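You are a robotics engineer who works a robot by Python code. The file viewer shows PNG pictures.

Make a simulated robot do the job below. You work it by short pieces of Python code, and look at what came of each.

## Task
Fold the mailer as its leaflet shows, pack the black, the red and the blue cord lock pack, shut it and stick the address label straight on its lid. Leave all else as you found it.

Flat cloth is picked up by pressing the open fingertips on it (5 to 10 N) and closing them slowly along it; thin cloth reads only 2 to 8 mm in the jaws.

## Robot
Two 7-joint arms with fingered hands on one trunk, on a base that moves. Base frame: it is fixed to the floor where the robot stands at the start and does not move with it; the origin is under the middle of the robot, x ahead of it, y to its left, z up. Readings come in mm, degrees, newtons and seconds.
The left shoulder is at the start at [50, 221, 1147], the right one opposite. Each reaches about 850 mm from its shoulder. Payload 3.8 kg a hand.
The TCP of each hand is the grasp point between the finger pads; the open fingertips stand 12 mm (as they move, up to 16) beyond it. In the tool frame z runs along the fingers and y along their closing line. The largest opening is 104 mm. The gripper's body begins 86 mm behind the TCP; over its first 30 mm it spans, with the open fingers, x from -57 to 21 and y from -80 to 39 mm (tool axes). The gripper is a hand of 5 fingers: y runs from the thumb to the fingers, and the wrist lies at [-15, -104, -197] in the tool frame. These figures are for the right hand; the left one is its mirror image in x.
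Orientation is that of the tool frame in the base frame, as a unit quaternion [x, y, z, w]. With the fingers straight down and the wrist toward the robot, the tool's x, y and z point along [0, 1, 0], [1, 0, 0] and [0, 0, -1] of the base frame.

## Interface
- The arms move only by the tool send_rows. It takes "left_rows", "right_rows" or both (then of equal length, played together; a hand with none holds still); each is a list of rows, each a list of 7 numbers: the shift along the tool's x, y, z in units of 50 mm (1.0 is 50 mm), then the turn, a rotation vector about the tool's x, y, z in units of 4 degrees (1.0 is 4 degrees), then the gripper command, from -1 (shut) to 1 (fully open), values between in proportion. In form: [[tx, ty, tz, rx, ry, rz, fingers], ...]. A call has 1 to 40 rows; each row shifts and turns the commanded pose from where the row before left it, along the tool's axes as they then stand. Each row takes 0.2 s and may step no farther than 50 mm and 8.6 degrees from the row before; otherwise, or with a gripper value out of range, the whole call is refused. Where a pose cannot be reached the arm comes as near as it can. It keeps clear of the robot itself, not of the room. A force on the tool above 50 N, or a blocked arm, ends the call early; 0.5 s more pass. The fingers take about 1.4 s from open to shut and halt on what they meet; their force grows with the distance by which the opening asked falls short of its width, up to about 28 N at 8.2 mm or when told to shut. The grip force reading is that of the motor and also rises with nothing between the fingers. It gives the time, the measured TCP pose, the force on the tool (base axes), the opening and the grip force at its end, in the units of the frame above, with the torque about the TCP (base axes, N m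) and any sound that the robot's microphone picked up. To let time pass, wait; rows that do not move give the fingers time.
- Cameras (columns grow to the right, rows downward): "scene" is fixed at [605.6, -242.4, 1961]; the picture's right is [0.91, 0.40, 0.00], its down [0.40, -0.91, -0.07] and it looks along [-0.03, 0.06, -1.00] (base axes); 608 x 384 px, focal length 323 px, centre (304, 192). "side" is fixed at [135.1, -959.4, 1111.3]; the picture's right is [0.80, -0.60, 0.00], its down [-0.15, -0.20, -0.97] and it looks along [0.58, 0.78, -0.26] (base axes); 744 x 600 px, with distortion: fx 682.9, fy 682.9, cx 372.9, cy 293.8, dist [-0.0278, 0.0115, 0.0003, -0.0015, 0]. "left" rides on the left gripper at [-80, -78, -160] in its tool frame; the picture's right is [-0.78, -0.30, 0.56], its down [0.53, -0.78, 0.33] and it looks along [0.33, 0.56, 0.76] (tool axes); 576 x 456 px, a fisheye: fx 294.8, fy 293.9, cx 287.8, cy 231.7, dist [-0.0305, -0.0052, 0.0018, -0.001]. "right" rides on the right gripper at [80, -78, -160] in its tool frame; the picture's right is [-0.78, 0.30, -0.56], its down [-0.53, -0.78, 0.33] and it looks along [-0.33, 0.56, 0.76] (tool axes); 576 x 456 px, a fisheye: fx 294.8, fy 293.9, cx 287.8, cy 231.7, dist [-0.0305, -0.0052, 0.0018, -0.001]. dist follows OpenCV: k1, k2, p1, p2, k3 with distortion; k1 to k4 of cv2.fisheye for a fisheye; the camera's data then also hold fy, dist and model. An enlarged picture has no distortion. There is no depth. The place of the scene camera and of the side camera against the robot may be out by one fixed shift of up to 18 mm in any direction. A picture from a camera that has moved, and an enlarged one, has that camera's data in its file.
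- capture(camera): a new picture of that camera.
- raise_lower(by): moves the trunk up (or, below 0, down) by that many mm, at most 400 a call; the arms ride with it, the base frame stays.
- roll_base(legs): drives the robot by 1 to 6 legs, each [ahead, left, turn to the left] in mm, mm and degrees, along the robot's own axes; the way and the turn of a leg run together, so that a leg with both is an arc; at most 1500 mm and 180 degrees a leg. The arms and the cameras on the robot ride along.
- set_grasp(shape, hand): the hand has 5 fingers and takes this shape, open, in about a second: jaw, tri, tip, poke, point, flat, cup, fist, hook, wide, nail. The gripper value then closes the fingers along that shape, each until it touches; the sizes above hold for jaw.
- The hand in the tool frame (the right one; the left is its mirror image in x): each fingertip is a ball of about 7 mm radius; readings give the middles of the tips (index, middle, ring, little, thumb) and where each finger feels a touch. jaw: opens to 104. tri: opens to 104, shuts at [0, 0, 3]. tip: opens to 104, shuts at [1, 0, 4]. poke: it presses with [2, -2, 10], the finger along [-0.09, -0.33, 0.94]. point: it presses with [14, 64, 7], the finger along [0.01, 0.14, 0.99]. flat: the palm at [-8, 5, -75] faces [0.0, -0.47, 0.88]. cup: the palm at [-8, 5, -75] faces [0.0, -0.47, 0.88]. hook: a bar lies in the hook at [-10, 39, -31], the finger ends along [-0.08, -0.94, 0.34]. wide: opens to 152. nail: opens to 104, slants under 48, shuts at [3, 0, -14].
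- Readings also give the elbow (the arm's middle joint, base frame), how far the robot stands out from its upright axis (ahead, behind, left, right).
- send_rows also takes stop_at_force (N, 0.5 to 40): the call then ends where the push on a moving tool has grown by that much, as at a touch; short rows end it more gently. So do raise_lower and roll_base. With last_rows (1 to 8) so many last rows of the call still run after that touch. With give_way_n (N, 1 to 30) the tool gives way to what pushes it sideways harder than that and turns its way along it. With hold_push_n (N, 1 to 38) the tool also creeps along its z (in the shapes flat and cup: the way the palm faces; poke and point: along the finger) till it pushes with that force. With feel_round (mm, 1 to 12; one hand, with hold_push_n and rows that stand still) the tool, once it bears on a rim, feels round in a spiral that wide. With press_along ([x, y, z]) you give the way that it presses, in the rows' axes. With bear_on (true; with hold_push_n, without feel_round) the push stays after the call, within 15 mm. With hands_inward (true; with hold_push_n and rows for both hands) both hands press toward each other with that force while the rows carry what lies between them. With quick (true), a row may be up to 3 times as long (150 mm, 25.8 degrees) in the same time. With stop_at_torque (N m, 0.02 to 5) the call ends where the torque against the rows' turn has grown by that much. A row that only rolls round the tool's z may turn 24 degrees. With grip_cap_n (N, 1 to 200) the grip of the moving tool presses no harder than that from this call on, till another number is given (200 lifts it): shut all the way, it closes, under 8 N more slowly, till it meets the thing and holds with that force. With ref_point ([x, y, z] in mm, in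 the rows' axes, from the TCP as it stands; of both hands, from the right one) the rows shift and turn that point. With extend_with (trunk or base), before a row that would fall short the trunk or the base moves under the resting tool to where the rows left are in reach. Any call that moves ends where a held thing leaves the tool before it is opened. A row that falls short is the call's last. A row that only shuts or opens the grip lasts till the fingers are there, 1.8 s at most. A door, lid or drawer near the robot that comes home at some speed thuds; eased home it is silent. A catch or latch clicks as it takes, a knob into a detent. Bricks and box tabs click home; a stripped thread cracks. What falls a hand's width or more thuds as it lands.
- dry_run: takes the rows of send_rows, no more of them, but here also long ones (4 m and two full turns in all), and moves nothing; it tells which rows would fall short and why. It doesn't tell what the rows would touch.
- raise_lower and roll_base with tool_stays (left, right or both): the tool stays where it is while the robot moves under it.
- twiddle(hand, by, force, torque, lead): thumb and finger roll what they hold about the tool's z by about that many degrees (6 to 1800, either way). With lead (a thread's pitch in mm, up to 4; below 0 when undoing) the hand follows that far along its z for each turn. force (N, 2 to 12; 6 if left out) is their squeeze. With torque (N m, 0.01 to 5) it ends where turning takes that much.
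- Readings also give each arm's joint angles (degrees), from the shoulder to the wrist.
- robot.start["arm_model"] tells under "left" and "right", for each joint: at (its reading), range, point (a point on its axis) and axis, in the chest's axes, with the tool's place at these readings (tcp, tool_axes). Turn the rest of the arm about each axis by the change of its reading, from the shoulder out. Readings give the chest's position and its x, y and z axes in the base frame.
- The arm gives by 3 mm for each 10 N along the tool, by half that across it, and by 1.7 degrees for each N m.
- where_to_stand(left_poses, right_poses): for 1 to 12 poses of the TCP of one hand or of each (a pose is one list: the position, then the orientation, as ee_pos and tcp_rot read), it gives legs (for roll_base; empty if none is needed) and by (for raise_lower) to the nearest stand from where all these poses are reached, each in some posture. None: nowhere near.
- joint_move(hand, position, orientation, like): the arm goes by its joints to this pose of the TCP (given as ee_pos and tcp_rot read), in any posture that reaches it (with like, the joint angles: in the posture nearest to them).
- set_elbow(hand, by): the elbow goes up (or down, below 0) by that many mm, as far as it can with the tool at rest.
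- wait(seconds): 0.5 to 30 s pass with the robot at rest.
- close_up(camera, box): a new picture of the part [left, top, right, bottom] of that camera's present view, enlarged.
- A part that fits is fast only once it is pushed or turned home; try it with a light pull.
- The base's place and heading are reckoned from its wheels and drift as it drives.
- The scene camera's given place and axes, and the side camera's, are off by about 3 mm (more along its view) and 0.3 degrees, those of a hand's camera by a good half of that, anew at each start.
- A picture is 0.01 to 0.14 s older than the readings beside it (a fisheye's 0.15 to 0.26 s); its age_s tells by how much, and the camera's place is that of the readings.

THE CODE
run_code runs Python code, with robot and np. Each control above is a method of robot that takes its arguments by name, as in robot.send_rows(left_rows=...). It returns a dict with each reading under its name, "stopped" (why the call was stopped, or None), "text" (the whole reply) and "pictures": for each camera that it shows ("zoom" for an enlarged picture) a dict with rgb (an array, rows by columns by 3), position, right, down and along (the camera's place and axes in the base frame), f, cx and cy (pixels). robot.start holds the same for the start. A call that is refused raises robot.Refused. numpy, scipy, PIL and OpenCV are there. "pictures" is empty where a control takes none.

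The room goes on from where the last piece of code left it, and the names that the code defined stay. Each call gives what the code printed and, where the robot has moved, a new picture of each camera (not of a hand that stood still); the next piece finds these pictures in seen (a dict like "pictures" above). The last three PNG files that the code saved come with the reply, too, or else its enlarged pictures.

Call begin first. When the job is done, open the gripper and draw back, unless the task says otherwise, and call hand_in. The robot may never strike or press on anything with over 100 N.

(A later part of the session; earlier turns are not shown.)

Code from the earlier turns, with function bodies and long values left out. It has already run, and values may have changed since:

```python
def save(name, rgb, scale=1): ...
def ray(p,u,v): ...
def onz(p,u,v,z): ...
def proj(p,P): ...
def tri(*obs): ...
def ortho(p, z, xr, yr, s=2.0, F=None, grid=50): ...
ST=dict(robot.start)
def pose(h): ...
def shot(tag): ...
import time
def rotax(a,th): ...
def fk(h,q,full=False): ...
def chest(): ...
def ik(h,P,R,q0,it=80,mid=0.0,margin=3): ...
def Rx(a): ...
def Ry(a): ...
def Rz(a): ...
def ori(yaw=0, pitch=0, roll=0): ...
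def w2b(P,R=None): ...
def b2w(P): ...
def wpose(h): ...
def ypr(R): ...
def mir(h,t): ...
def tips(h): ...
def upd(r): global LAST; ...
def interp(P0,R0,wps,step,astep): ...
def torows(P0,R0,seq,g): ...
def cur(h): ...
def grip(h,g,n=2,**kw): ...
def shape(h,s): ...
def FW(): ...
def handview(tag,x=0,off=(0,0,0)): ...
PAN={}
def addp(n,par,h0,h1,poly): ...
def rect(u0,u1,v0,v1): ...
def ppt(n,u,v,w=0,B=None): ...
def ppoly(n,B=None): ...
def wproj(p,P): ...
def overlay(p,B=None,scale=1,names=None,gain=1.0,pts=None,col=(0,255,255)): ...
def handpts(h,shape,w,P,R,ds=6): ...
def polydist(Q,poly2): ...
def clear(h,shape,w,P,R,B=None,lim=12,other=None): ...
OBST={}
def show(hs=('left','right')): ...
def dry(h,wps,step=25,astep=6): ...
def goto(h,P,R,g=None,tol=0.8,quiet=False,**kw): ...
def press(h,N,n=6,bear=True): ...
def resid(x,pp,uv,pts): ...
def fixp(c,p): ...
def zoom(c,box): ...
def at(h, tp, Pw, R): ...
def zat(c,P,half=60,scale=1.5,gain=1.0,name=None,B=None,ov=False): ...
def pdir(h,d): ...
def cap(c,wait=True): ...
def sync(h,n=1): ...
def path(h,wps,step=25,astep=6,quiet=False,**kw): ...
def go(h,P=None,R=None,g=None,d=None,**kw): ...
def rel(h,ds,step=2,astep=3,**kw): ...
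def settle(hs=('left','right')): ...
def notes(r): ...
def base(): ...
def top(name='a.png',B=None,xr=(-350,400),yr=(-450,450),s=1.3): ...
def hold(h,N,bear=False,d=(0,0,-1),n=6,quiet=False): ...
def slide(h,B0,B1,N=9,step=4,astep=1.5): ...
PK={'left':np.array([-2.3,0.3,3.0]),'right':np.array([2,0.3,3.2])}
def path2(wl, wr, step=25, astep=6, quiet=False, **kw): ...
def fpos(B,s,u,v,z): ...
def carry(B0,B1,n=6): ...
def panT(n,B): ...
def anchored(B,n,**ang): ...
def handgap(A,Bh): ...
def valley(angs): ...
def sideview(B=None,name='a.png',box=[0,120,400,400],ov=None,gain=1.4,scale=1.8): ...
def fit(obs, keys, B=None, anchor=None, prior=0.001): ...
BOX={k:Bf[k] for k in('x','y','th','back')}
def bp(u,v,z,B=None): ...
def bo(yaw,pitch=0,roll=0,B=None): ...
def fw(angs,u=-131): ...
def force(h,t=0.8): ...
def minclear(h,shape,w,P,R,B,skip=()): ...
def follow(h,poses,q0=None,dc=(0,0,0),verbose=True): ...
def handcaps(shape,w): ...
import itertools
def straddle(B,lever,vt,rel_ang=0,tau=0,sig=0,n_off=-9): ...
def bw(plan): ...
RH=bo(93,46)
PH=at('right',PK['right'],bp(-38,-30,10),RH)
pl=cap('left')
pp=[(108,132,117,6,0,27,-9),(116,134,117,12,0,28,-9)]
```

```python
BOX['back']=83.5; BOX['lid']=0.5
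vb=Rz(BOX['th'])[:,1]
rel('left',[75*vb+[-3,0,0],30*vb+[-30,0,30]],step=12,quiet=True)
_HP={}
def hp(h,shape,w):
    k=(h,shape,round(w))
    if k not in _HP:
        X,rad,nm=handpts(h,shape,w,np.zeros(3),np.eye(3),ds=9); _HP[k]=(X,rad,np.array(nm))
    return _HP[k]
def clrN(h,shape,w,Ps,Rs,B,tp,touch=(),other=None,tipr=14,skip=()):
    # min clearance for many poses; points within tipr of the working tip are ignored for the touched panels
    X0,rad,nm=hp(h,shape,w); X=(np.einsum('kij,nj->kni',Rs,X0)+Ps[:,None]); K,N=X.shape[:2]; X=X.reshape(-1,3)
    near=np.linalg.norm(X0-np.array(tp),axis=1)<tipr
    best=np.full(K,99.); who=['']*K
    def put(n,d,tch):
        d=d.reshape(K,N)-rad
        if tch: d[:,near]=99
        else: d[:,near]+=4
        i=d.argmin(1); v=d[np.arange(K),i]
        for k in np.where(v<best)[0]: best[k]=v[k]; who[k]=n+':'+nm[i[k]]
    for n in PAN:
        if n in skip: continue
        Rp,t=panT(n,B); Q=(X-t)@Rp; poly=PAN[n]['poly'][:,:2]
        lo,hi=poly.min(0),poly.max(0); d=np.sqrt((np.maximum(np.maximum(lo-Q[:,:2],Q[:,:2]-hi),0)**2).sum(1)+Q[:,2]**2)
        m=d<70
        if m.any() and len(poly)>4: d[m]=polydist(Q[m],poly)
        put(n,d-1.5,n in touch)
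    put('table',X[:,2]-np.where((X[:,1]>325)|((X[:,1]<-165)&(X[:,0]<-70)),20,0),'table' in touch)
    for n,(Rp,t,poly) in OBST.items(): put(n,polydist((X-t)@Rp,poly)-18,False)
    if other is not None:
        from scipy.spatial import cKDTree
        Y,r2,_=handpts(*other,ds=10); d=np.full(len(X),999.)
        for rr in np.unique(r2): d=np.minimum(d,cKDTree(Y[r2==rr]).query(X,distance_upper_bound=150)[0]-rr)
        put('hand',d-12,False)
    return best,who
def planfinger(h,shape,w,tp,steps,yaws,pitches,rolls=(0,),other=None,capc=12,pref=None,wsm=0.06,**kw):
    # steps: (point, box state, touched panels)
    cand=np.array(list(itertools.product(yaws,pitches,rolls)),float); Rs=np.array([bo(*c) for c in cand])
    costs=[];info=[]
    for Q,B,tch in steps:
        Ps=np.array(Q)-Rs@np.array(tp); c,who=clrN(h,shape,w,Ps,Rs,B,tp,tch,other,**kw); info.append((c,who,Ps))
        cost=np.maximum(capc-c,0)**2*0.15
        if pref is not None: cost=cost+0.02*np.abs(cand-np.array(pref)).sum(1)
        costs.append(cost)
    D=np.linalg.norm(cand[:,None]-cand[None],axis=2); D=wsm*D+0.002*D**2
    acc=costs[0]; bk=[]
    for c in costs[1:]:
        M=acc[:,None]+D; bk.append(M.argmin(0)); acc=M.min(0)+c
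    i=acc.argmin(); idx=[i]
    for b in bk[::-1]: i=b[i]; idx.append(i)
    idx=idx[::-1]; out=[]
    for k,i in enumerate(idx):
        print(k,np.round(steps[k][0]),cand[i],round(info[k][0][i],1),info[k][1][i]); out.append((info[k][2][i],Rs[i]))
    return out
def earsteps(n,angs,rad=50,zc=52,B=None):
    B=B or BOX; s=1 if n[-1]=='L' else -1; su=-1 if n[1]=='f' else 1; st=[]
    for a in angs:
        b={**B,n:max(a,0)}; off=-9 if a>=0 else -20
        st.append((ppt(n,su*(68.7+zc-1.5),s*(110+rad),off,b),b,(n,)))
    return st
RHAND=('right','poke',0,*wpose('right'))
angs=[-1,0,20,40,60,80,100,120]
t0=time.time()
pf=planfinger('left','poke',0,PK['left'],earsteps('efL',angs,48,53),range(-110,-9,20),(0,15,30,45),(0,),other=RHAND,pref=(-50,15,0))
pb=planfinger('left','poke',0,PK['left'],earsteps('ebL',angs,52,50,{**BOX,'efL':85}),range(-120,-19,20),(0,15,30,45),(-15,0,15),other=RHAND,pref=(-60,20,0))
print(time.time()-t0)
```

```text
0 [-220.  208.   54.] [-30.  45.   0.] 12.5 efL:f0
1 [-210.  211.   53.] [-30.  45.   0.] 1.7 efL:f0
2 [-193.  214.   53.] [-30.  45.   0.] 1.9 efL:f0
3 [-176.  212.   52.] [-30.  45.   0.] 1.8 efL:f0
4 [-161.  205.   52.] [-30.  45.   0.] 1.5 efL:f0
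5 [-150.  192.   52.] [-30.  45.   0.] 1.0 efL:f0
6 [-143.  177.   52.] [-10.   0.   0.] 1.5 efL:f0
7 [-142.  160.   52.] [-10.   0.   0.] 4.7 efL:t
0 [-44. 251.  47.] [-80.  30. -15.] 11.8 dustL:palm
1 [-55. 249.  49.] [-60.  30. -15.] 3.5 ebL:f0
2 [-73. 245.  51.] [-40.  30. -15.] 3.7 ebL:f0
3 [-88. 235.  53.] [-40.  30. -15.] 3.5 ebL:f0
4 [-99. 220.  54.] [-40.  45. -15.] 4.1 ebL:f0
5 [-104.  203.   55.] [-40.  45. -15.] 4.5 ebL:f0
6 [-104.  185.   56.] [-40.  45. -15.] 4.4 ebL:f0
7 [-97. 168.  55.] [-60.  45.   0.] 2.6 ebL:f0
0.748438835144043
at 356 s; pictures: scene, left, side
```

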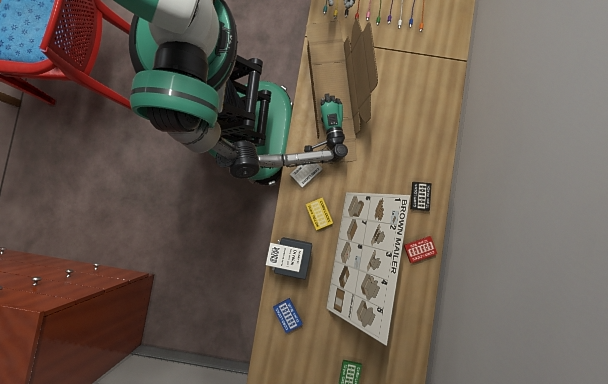

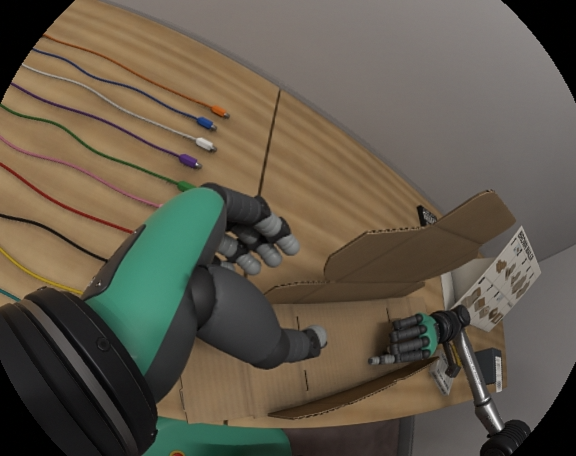

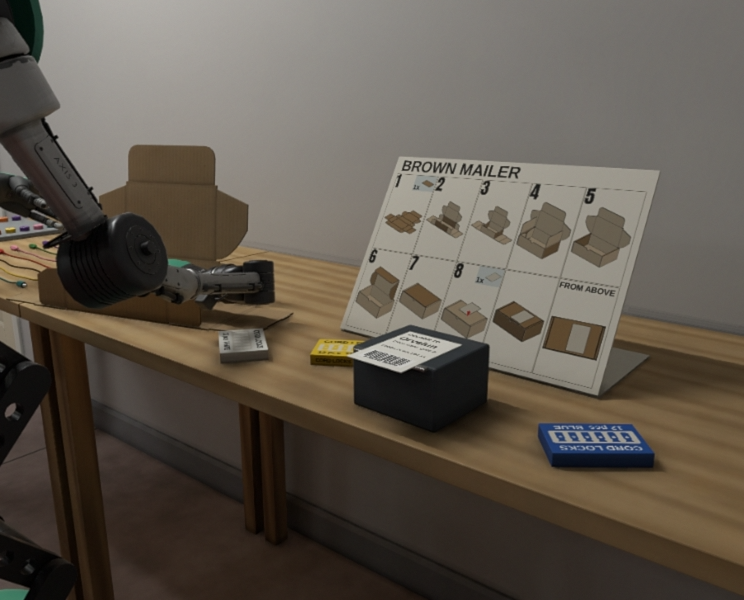

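```python
def clrN(h,shape,w,Ps,Rs,B,tp,touch=(),other=None,tipr=12,skip=(),fing=('f0',)):
    X0,rad,nm=hp(h,shape,w); X=(np.einsum('kij,nj->kni',Rs,X0)+Ps[:,None]); K,N=X.shape[:2]; X=X.reshape(-1,3)
    dt=np.linalg.norm(X0-np.array(tp),axis=1); near=dt<tipr; shaft=np.isin(nm,fing)&(dt<42)
    best=np.full(K,99.); who=['']*K
    def put(n,d,tch):
        d=d.reshape(K,N)-rad
        if tch: d[:,shaft]+=11; d[:,near]=99
        else: d[:,shaft]+=4
        i=d.argmin(1); v=d[np.arange(K),i]
        for k in np.where(v<best)[0]: best[k]=v[k]; who[k]=n+':'+nm[i[k]]
    for n in PAN:
        if n in skip: continue
        Rp,t=panT(n,B); Q=(X-t)@Rp; poly=PAN[n]['poly'][:,:2]
        lo,hi=poly.min(0),poly.max(0); d=np.sqrt((np.maximum(np.maximum(lo-Q[:,:2],Q[:,:2]-hi),0)**2).sum(1)+Q[:,2]**2)
        m=d<70
        if m.any() and len(poly)>4: d[m]=polydist(Q[m],poly)
        put(n,d-1.5,n in touch)
    put('table',X[:,2]-np.where((X[:,1]>325)|((X[:,1]<-165)&(X[:,0]<-70)),20,0),'table' in touch)
    for n,(Rp,t,poly) in OBST.items(): put(n,polydist((X-t)@Rp,poly)-18,False)
    if other is not None:
        from scipy.spatial import cKDTree
        Y,r2,_=handpts(*other,ds=10); d=np.full(len(X),999.)
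        for rr in np.unique(r2): d=np.minimum(d,cKDTree(Y[r2==rr]).query(X,distance_upper_bound=150)[0]-rr)
        put('hand',d-12,False)
    return best,who
pf=planfinger('left','poke',0,PK['left'],earsteps('efL',angs,46,52),range(-110,-9,10),(0,10,20,30,40),(0,),other=RHAND,pref=(-50,20,0),capc=10)
pb=planfinger('left','poke',0,PK['left'],earsteps('ebL',angs,50,50,{**BOX,'efL':85}),range(-120,-19,10),(0,10,20,30,40),(-15,0,15),other=RHAND,pref=(-60,20,0),capc=10)
dry('left',[(pf[0][0]+[0,0,80],pf[0][1])]+pf)
```

```text
0 [-220.  206.   53.] [-50.  40.   0.] 18.3 efL:f1
1 [-209.  209.   52.] [-50.  40.   0.] 10.8 efL:f0
2 [-194.  213.   52.] [-50.  40.   0.] 10.9 efL:f0
3 [-177.  211.   51.] [-50.  40.   0.] 10.9 efL:f0
4 [-163.  203.   51.] [-50.  40.   0.] 10.8 efL:f0
5 [-152.  192.   51.] [-50.  40.   0.] 10.8 efL:f0
6 [-145.  177.   51.] [-50.  40.   0.] 10.7 efL:f0
7 [-144.  160.   51.] [-60.  40.   0.] 7.9 efL:t
0 [-44. 249.  47.] [-70.  40.   0.] 8.3 ebL:t
1 [-54. 247.  49.] [-60.  40.   0.] 8.8 ebL:f0
2 [-72. 243.  51.] [-60.  40.   0.] 9.1 ebL:f0
3 [-86. 234.  53.] [-60.  40.   0.] 9.5 ebL:f0
4 [-97. 220.  54.] [-50.  40.   0.] 10.1 ebL:f0
5 [-102.  203.   55.] [-50.  40.   0.] 10.7 ebL:f0
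6 [-102.  185.   55.] [-50.  40.   0.] 11.3 ebL:f0
7 [-95. 169.  55.] [-50.  40.   0.] 6.6 efL:t
every row is in reach
left fingertips at the last pose, as now bent (base frame): [[451.0, 278.0, 852.0], [459.0, 293.0, 852.0], [466.0, 309.0, 855.0], [468.0, 324.0, 866.0], [409.0, 310.0, 809.0]]
at 356 s; pictures: scene, side
```

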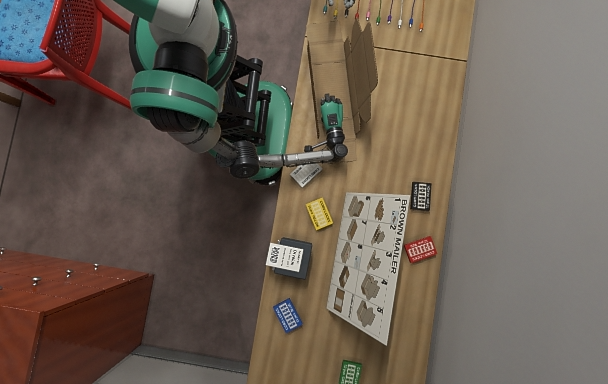

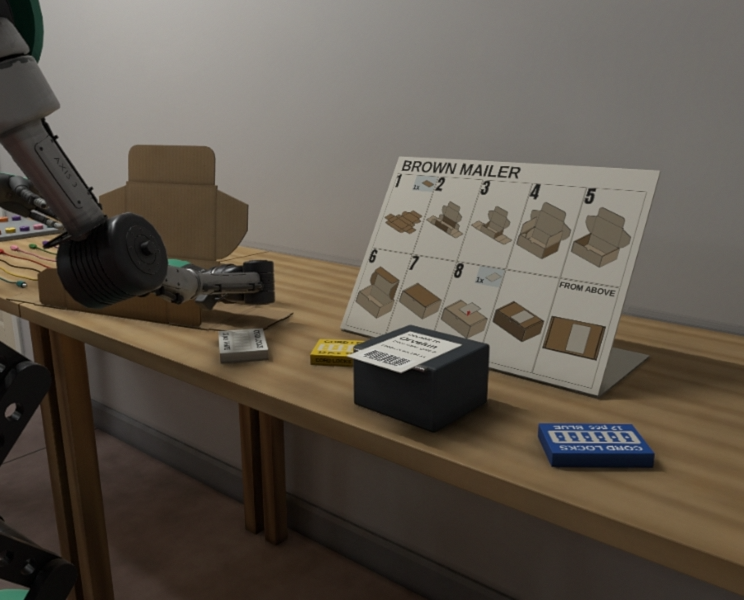

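```python
def chk(h,shape,w,wps,B=None,other=None,start=None):
    P0,R0=start or cur(h); out=[]
    for wp in wps:
        seq=interp(P0,R0,[wp],10,5); c,who=clrN(h,shape,w,np.array([s[0] for s in seq]),np.array([s[1] for s in seq]),B or BOX,(999,999,999),(),other)
        i=c.argmin(); out.append((round(float(c[i]),1),who[i])); P0,R0=np.array(wp[0],float),wp[1]
    print('clear',out); return min(o[0] for o in out)
shape('left','poke'); settle(['left'])
pf=planfinger('left','poke',0,PK['left'],earsteps('efL',[-1,0,20,40,60,80,100,118],46,52),(-50,-60),(35,),(0,),other=RHAND,pref=(-50,20,0),capc=10)
tr=[(pf[0][0]+[0,30,80],pf[0][1]),pf[0]]
if chk('left','poke',0,tr,other=RHAND)>5:
    path('left',tr,step=15)
    path('left',pf[1:],step=5,astep=3); print(force('left',1.5))
    pl=cap('left'); save('a.png',overlay(pl,{**BOX,'efL':118},scale=2,gain=1.4))
    path('left',pf[4:7][::-1],step=6,astep=3,quiet=True); rel('left',[[-5,10,0],[-10,25,70]],step=12)
    pl=cap('left'); save('b.png',overlay(pl,{**BOX,'efL':85},scale=2,gain=1.4)); top('c.png',{**BOX,'efL':85},xr=(-300,150),yr=(-250,420),s=1.8)
```

```text
0 [-220.  206.   53.] [-50.  35.   0.] 16.3 efL:f1
1 [-209.  209.   52.] [-50.  35.   0.] 9.7 efL:f0
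2 [-194.  213.   52.] [-50.  35.   0.] 9.5 efL:f0
3 [-177.  211.   51.] [-50.  35.   0.] 9.3 efL:f0
4 [-163.  203.   51.] [-50.  35.   0.] 9.3 efL:f0
5 [-152.  192.   51.] [-50.  35.   0.] 9.4 efL:f0
6 [-145.  177.   51.] [-50.  35.   0.] 9.7 efL:f0
7 [-144.  162.   51.] [-60.  35.   0.] 8.9 efL:t
clear [(60.8, 'efL:f0'), (6.0, 'efL:f0')]
L P [-221.3  208.5   54.2] ypr [-37.8  35.   -0.1] F [-0.1  0.4 -0.6] w 0.0 idx [-220.8  205.3   51.6] th [-245.6  219.7   85.7] el [-684  359  245] q [-50  18  11 132  94 -33 -82] 
L P [-144.1  166.2   52.1] ypr [-47.7  35.1  -0.1] F [-2.6 -0.1  1.7] w 0.0 idx [-149.7  167.7   48.7] th [-166.1  181.5   83.5] el [-586  396  190] q [-27  28   0 122  85 -36 -67] {'touch': [[1.8, -6.3, 6.8], None, None, None, None]}
[-2.5 -0.   0.2]
L P [-178.3  239.1  121.9] ypr [-37.9  35.   -0. ] F [-0.1 -0.1  0.2] w 0.0 idx [-178.9  237.4  118.5] th [-202.6  250.3  153.3] el [-651  409  244] q [-46  28  20 138  89 -34 -60]
at 376 s; pictures: scene, left, side, a.png, b.png, c.png
```

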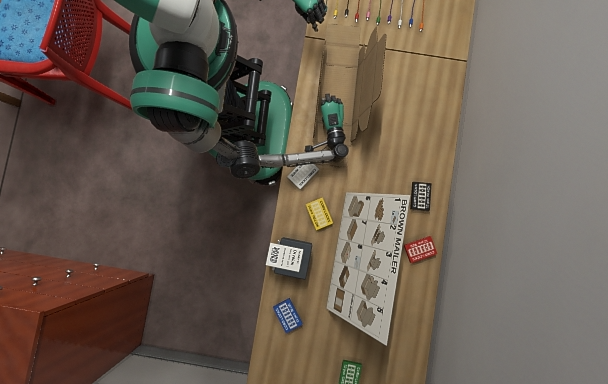

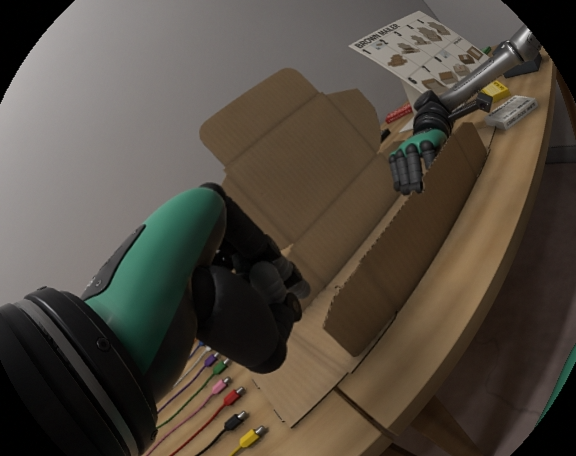

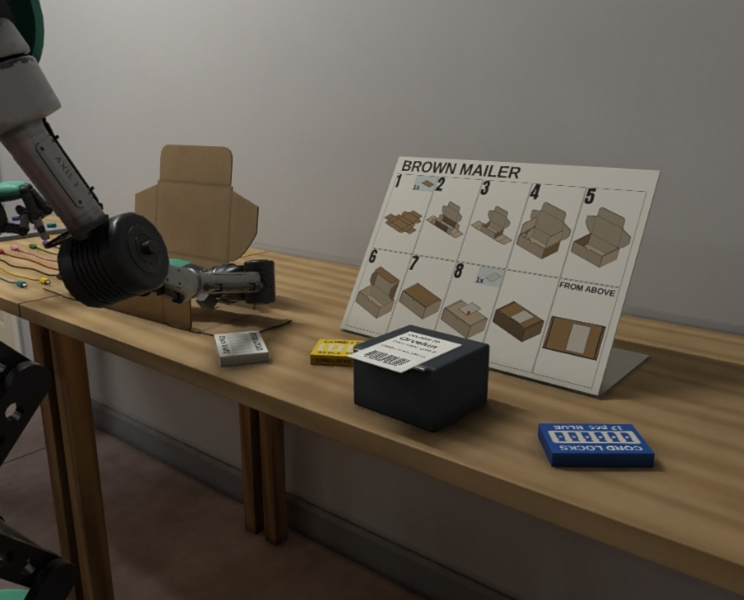

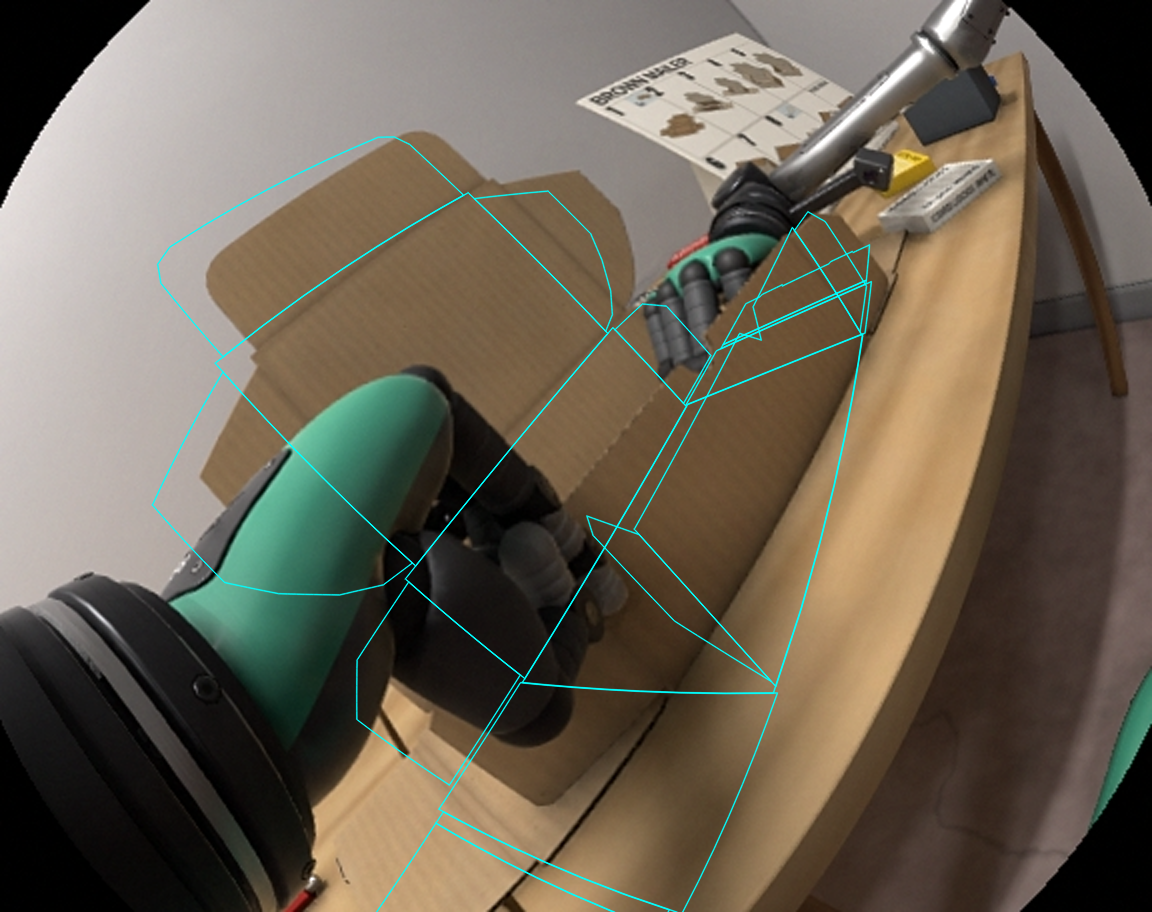

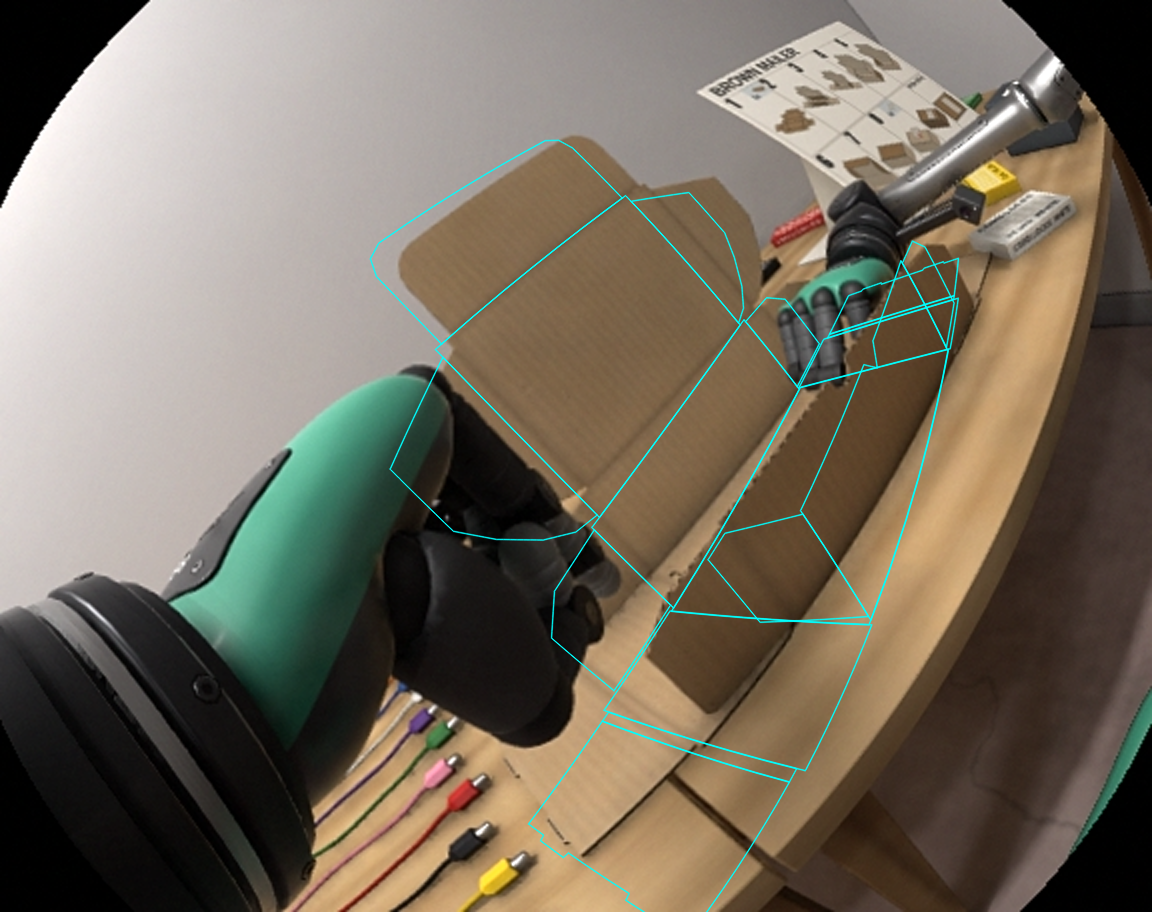

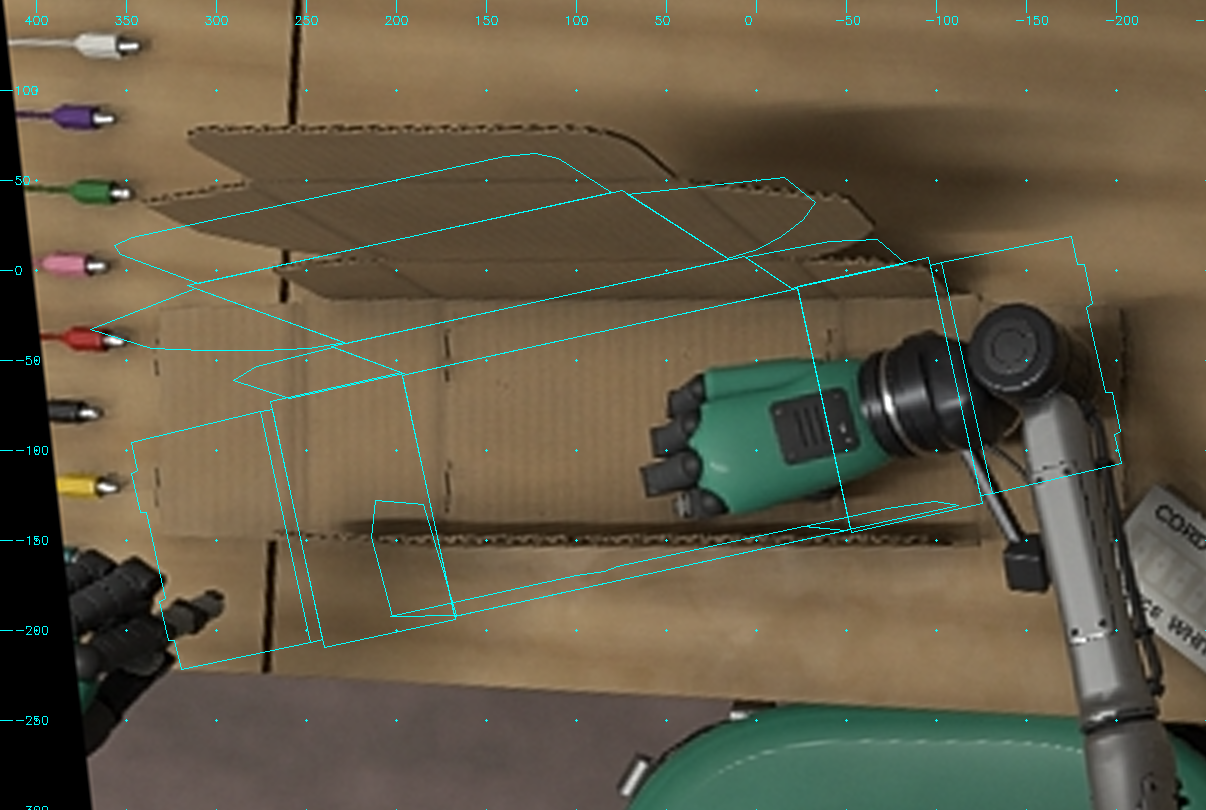

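```python
show('right')
rel('right',[[0,0,10]],step=2,quiet=True); rel('right',[[0,-10,110]],step=12,quiet=True); settle()
go('right',[-130,-120,190],ori(35,0)); go('left',[-130,250,190],ori(-35,0))
BOX.update(x=-84,y=65,th=-0.5)
pr=cap('right'); pl=cap('left')
save('a.png',overlay(pr,scale=2)); save('b.png',overlay(pl,scale=2,gain=1.3)); top('c.png',xr=(-300,150),yr=(-420,420),s=1.5)
```

```text
R P [-123.5   32.9    7.9] ypr [105.3  45.6  -0.9] F [ 2.8 -1.2 15.9] w 0.0 idx [-126.4   36.8    7.4] th [-121.     0.8   34.5] el [-359 -241  167] q [  24   14  -25   64  104  -88 -103] {'touch': [[3.0, -0.1, 6.4], None, None, None, [2.0, -51.5, -46.4]]}
off by [-0.5  2.1 -7.1]
off by [-0.9  1.4 -7.8]
R P [-130.1 -118.4  188.7] ypr [34.6  0.1  0. ] F [-0.5  0.8 -0.3] w 0.0 idx [-130.7 -116.6  185.8] th [-136.5 -115.7  229.1] el [-415 -394  238] q [ 15  48 -14 139  51 -84  13] 
L P [-130.1  251.2  188.7] ypr [-35.1  -0.1  -0.1] F [ 0.   1.  -0.2] w 0.0 idx [-132.3  250.7  185.6] th [-136.3  248.1  229.4] el [-452  516  287] q [  1  61   2 138  64 -73   8]
at 387 s; pictures: scene, right, left, side, a.png, b.png, c.png
```

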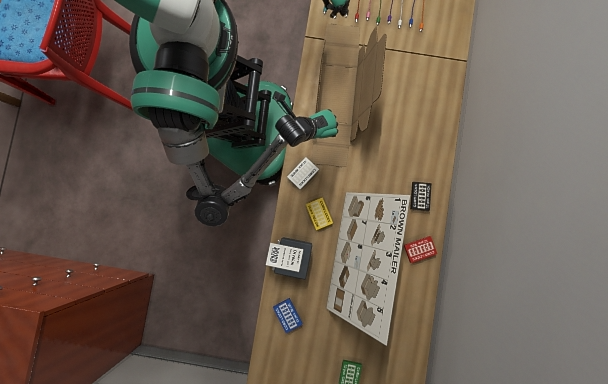

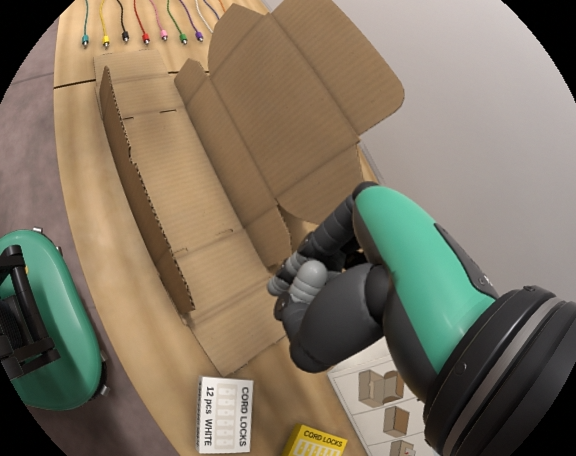

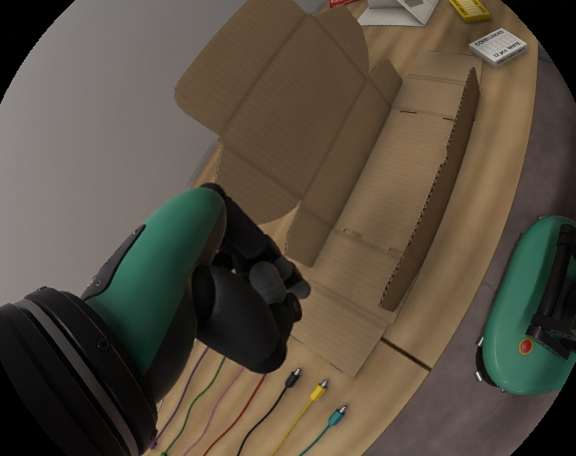

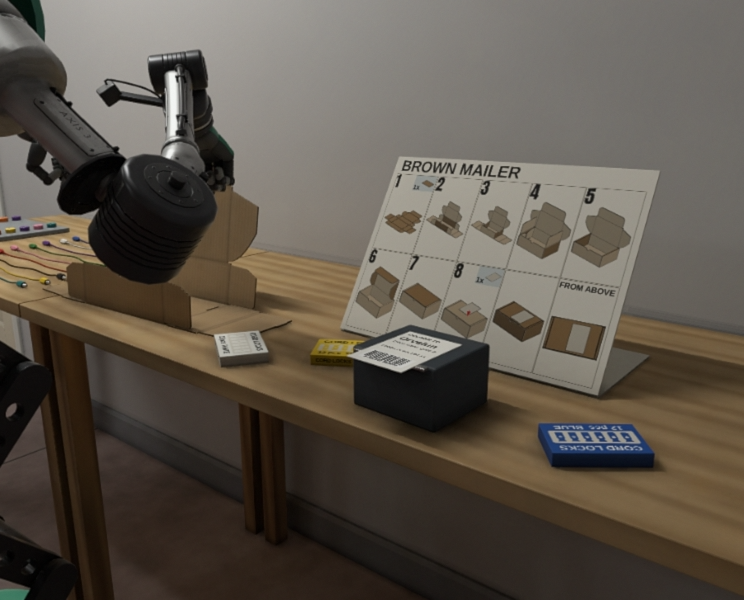

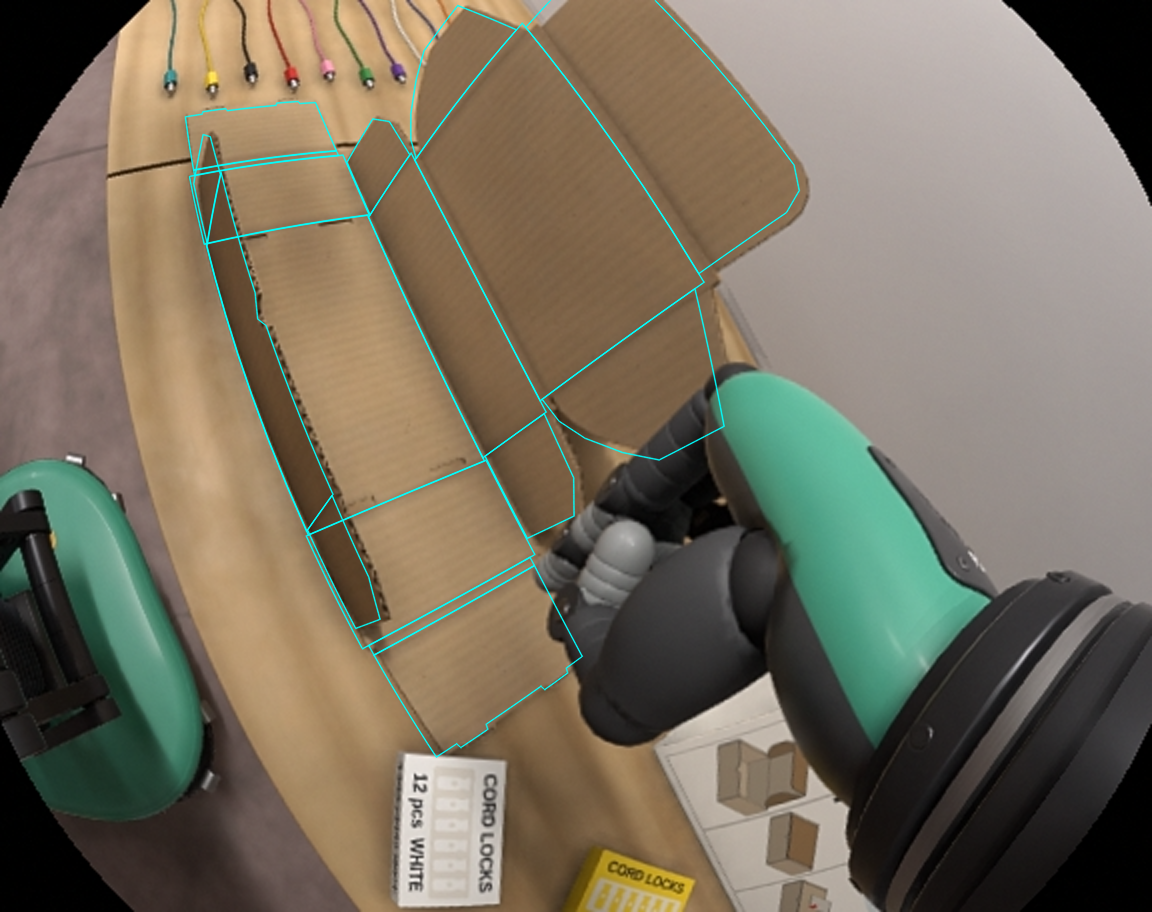

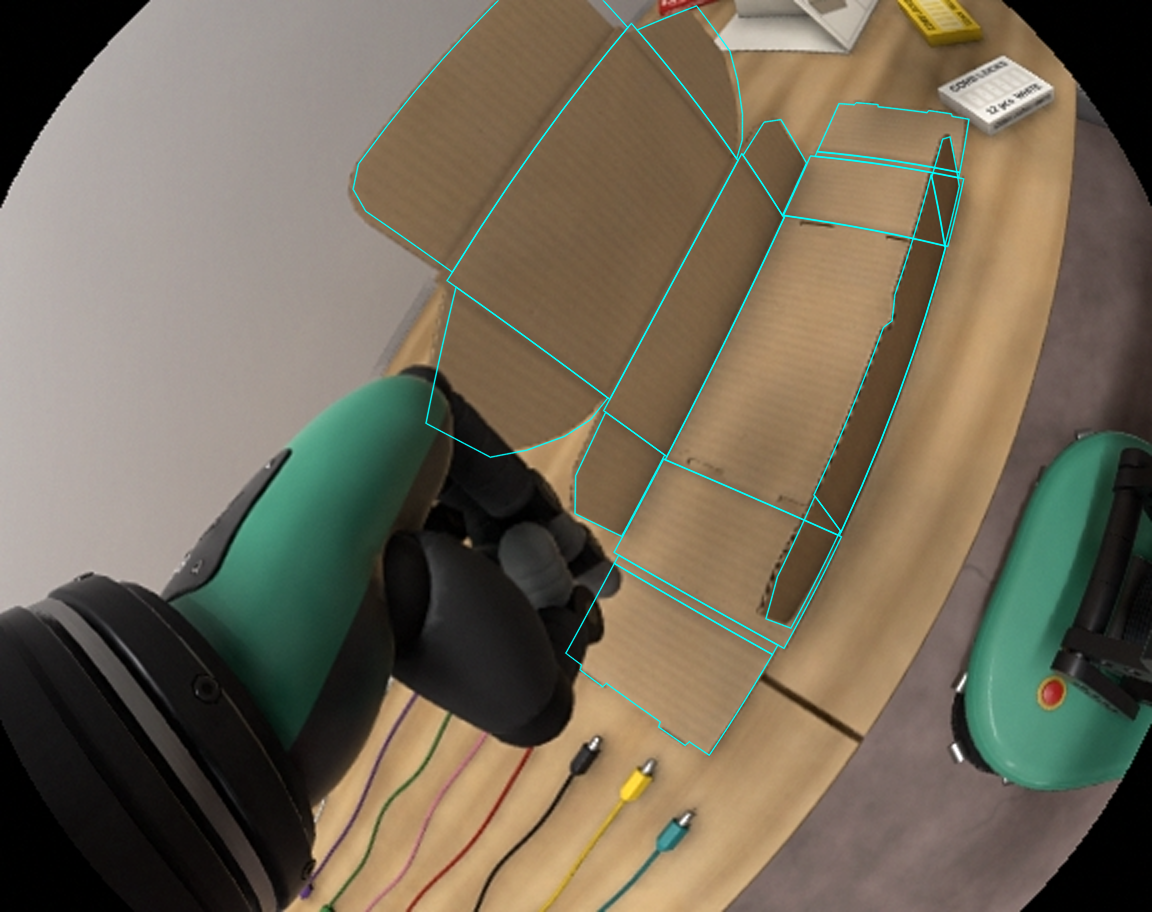

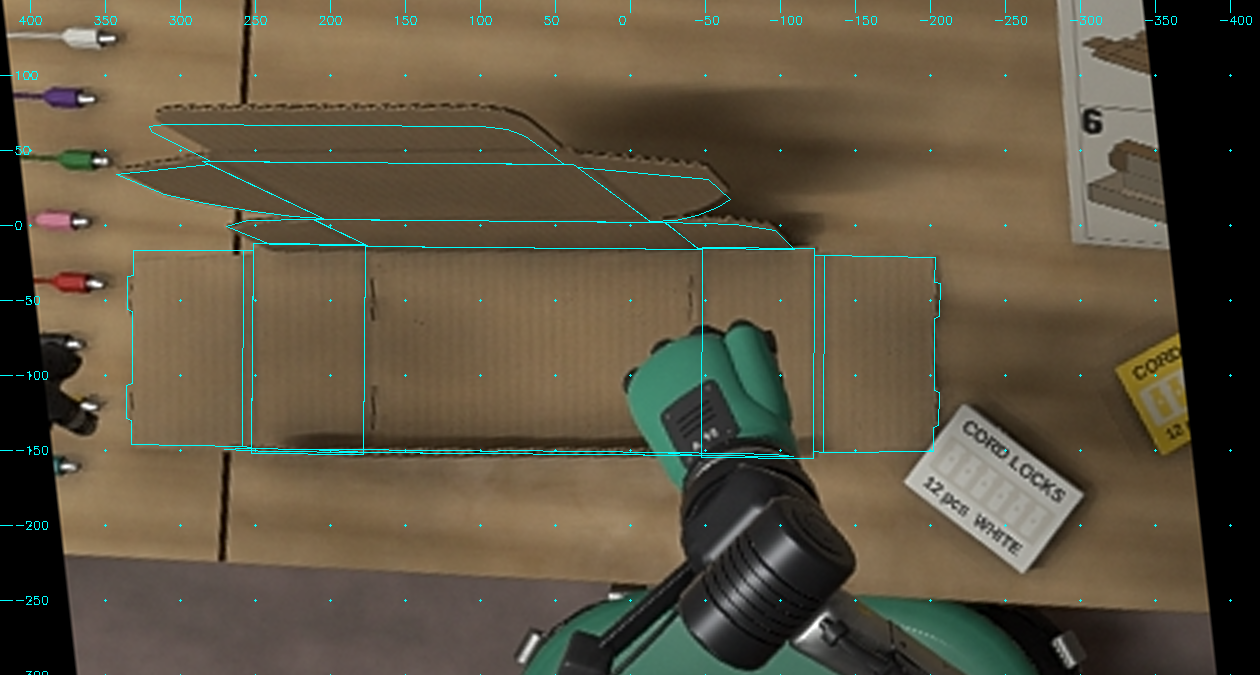

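```python
BOX.update(x=-83.5,y=65,th=-0.2,back=81,lid=0.5,front=92,efL=2)
shape('right','jaw'); grip('right',-0.35,2); settle(['right'])
R=bo(0,0); PG=bp(-66.5,-25,62)
tr=[(PG+[0,0,70],R),(PG,R)]
chk('right','jaw',34,tr,other=('left','poke',0,*wpose('left'))); dry('right',tr)
path('right',tr[:1]); path('right',tr[1:],step=6,stop_at_force=3)
grip('right',-1,3,grip_cap_n=10); show('right'); print(ST['right_gripper_force'],ST['right_fingertips'])
z=sideview(BOX,'a.png',box=[0,100,340,380],ov=[])
```

```text
clear [(48.1, 'front:f1'), (14.3, 'front:t')]
every row is in reach
right fingertips at the last pose, as now bent (base frame): [[482.0, 191.0, 840.0], [487.0, 175.0, 840.0], [493.0, 160.0, 844.0], [500.0, 145.0, 856.0], [437.0, 171.0, 842.0]]
off by [ 0.3 -2.   4.7]
R P [-149.7   38.3  136.7] ypr [-0.4 -0.3  0. ] F [0.8 0.3 0. ] w 35.3 idx [-125.7   44.4  131.9] th [-174.8   38.3  134.3] el [-360 -239  165] q [  26   16  -54  129   -4 -108   54] 
R P [-147.6   37.5   62.6] ypr [-0.2 -0.3  0. ] F [0.2 0.3 0.1] w 35.3 idx [-123.6   43.7   57.8] th [-172.6   37.5   60.2] el [-387 -261  156] q [ 20  20 -57 123  -8 -95  58] 
R P [-147.5   37.7   62.3] ypr [-0.  -0.4  0.1] F [-0.2  0.3 -0.2] w 0.1 idx [-144.7   43.    58.5] th [-159.    38.    60.1] el [-392 -259  158] q [ 20  20 -57 123  -8 -95  58] {'touch': [[5.3, -1.9, 4.6], [-10.4, -2.3, 4.0], [-27.4, -2.8, 2.5], [-42.0, -3.8, -11.8], [0.4, -5.0, 2.1]]}
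10.1 [[5.3, 2.8, 3.8], [-10.3, 2.8, 3.9], [-28.3, 1.4, -0.2], [-42.5, 0.9, -11.7], [0.3, -11.5, 2.3]]
at 398 s; pictures: scene, right, side, a.png
```

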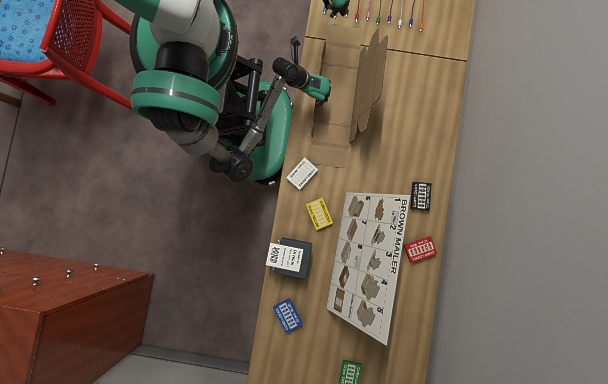

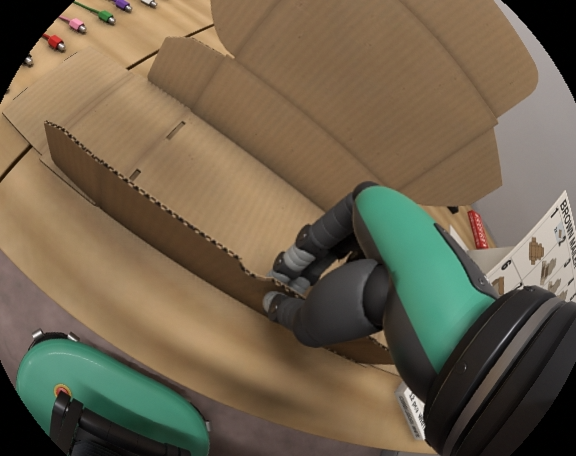

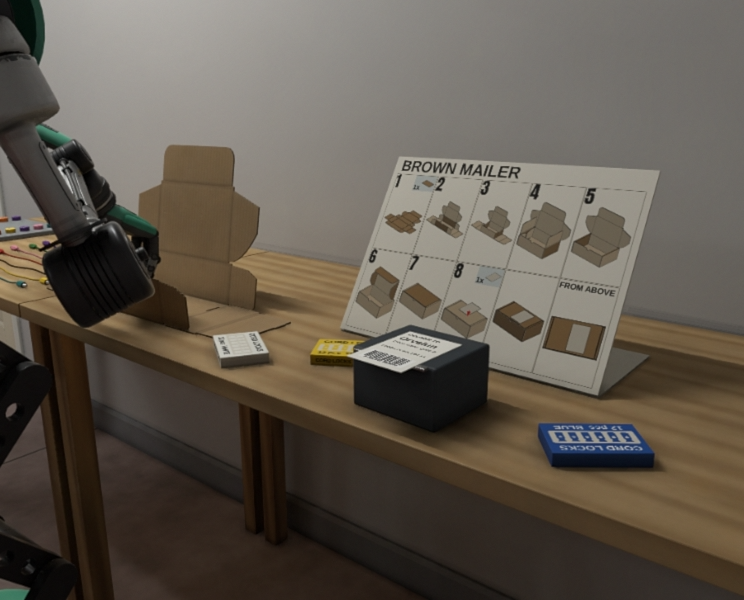

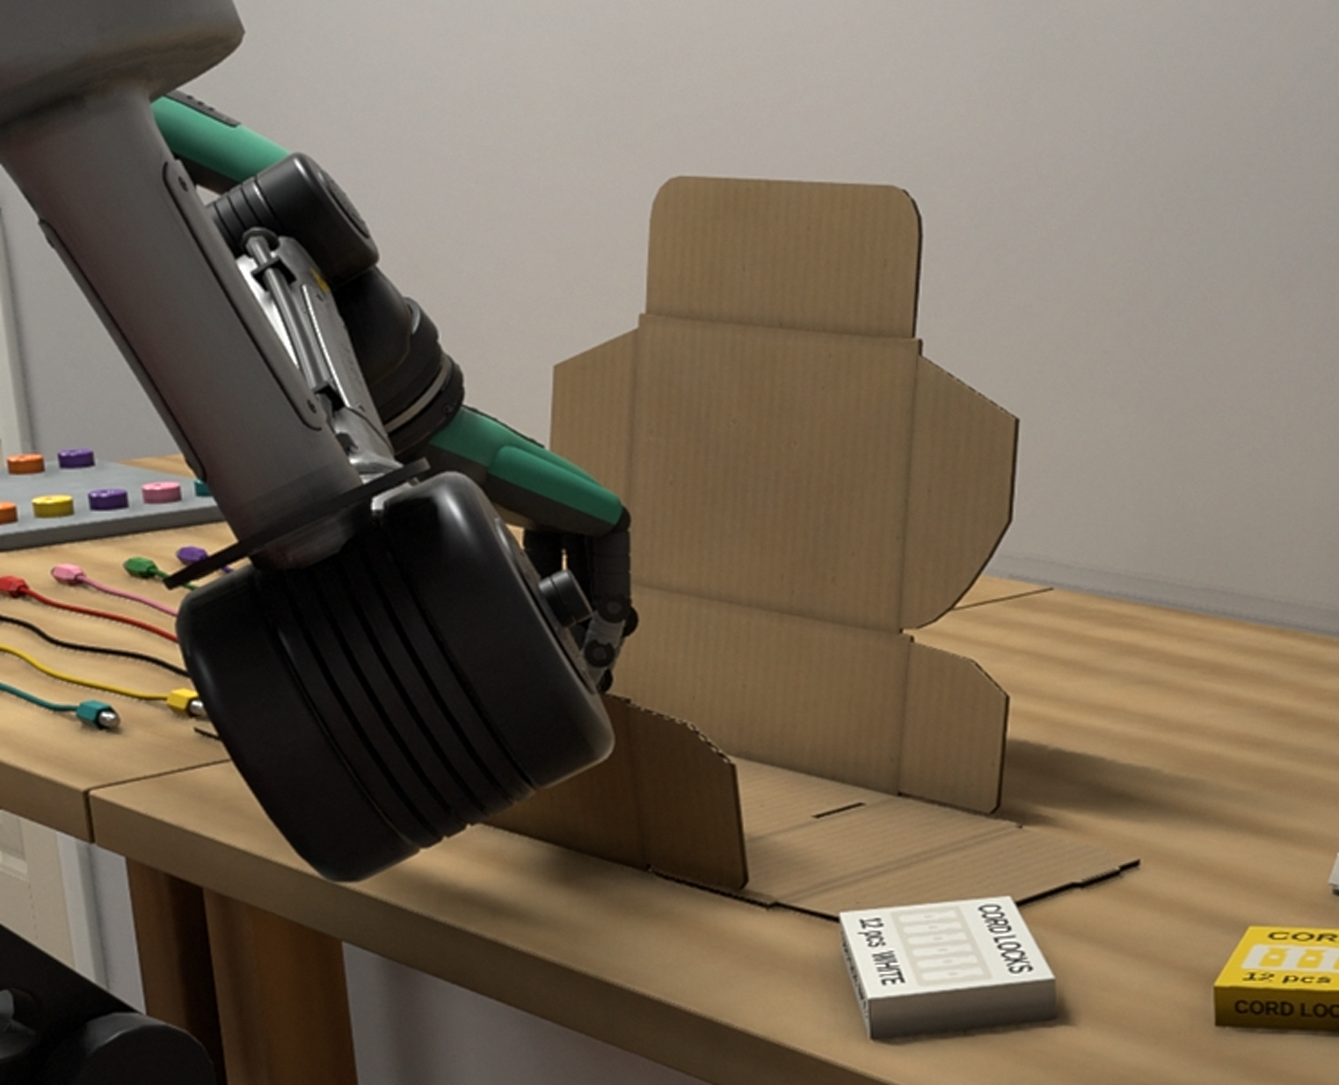

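```python
P,R=cur('right')
path('right',[(P+[15,0,0],Rz(1)@R),(P+[45,-4,0],Rz(2.5)@R)],step=4,astep=1)
grip('right',-0.35,2,grip_cap_n=200); rel('right',[[0,0,50]],step=10,quiet=True)
go('right',[-110,-100,180],ori(35,0),quiet=True); go('left',[-110,230,180],ori(-35,0),quiet=True)
BOX.update(x=-40,y=61,th=0)
def look(B=None,gl=1.3):
    global pl,pr
    pr=cap('right'); pl=cap('left',False)
    save('a.png',overlay(pr,B,scale=2)); save('b.png',overlay(pl,B,scale=2,gain=gl)); top('c.png',B,xr=(-300,200),yr=(-420,420),s=1.5)
look()
```

```text
R P [-103.8   34.7   64.3] ypr [ 2.1 -0.1  0.1] F [ 0.2 -0.3 -0.3] w 0.1 idx [-100.    40.1   60.3] th [-114.1   33.9   61.2] el [-369 -260  168] q [ 24  19 -54 117  -2 -90  54] {'touch': [[5.7, -0.5, 4.6], [-9.7, -3.0, 4.4], [-26.4, -3.5, -0.5], None, [0.0, -5.6, 2.7]]}
at 407 s; pictures: scene, right, left, side, a.png, b.png, c.png
```

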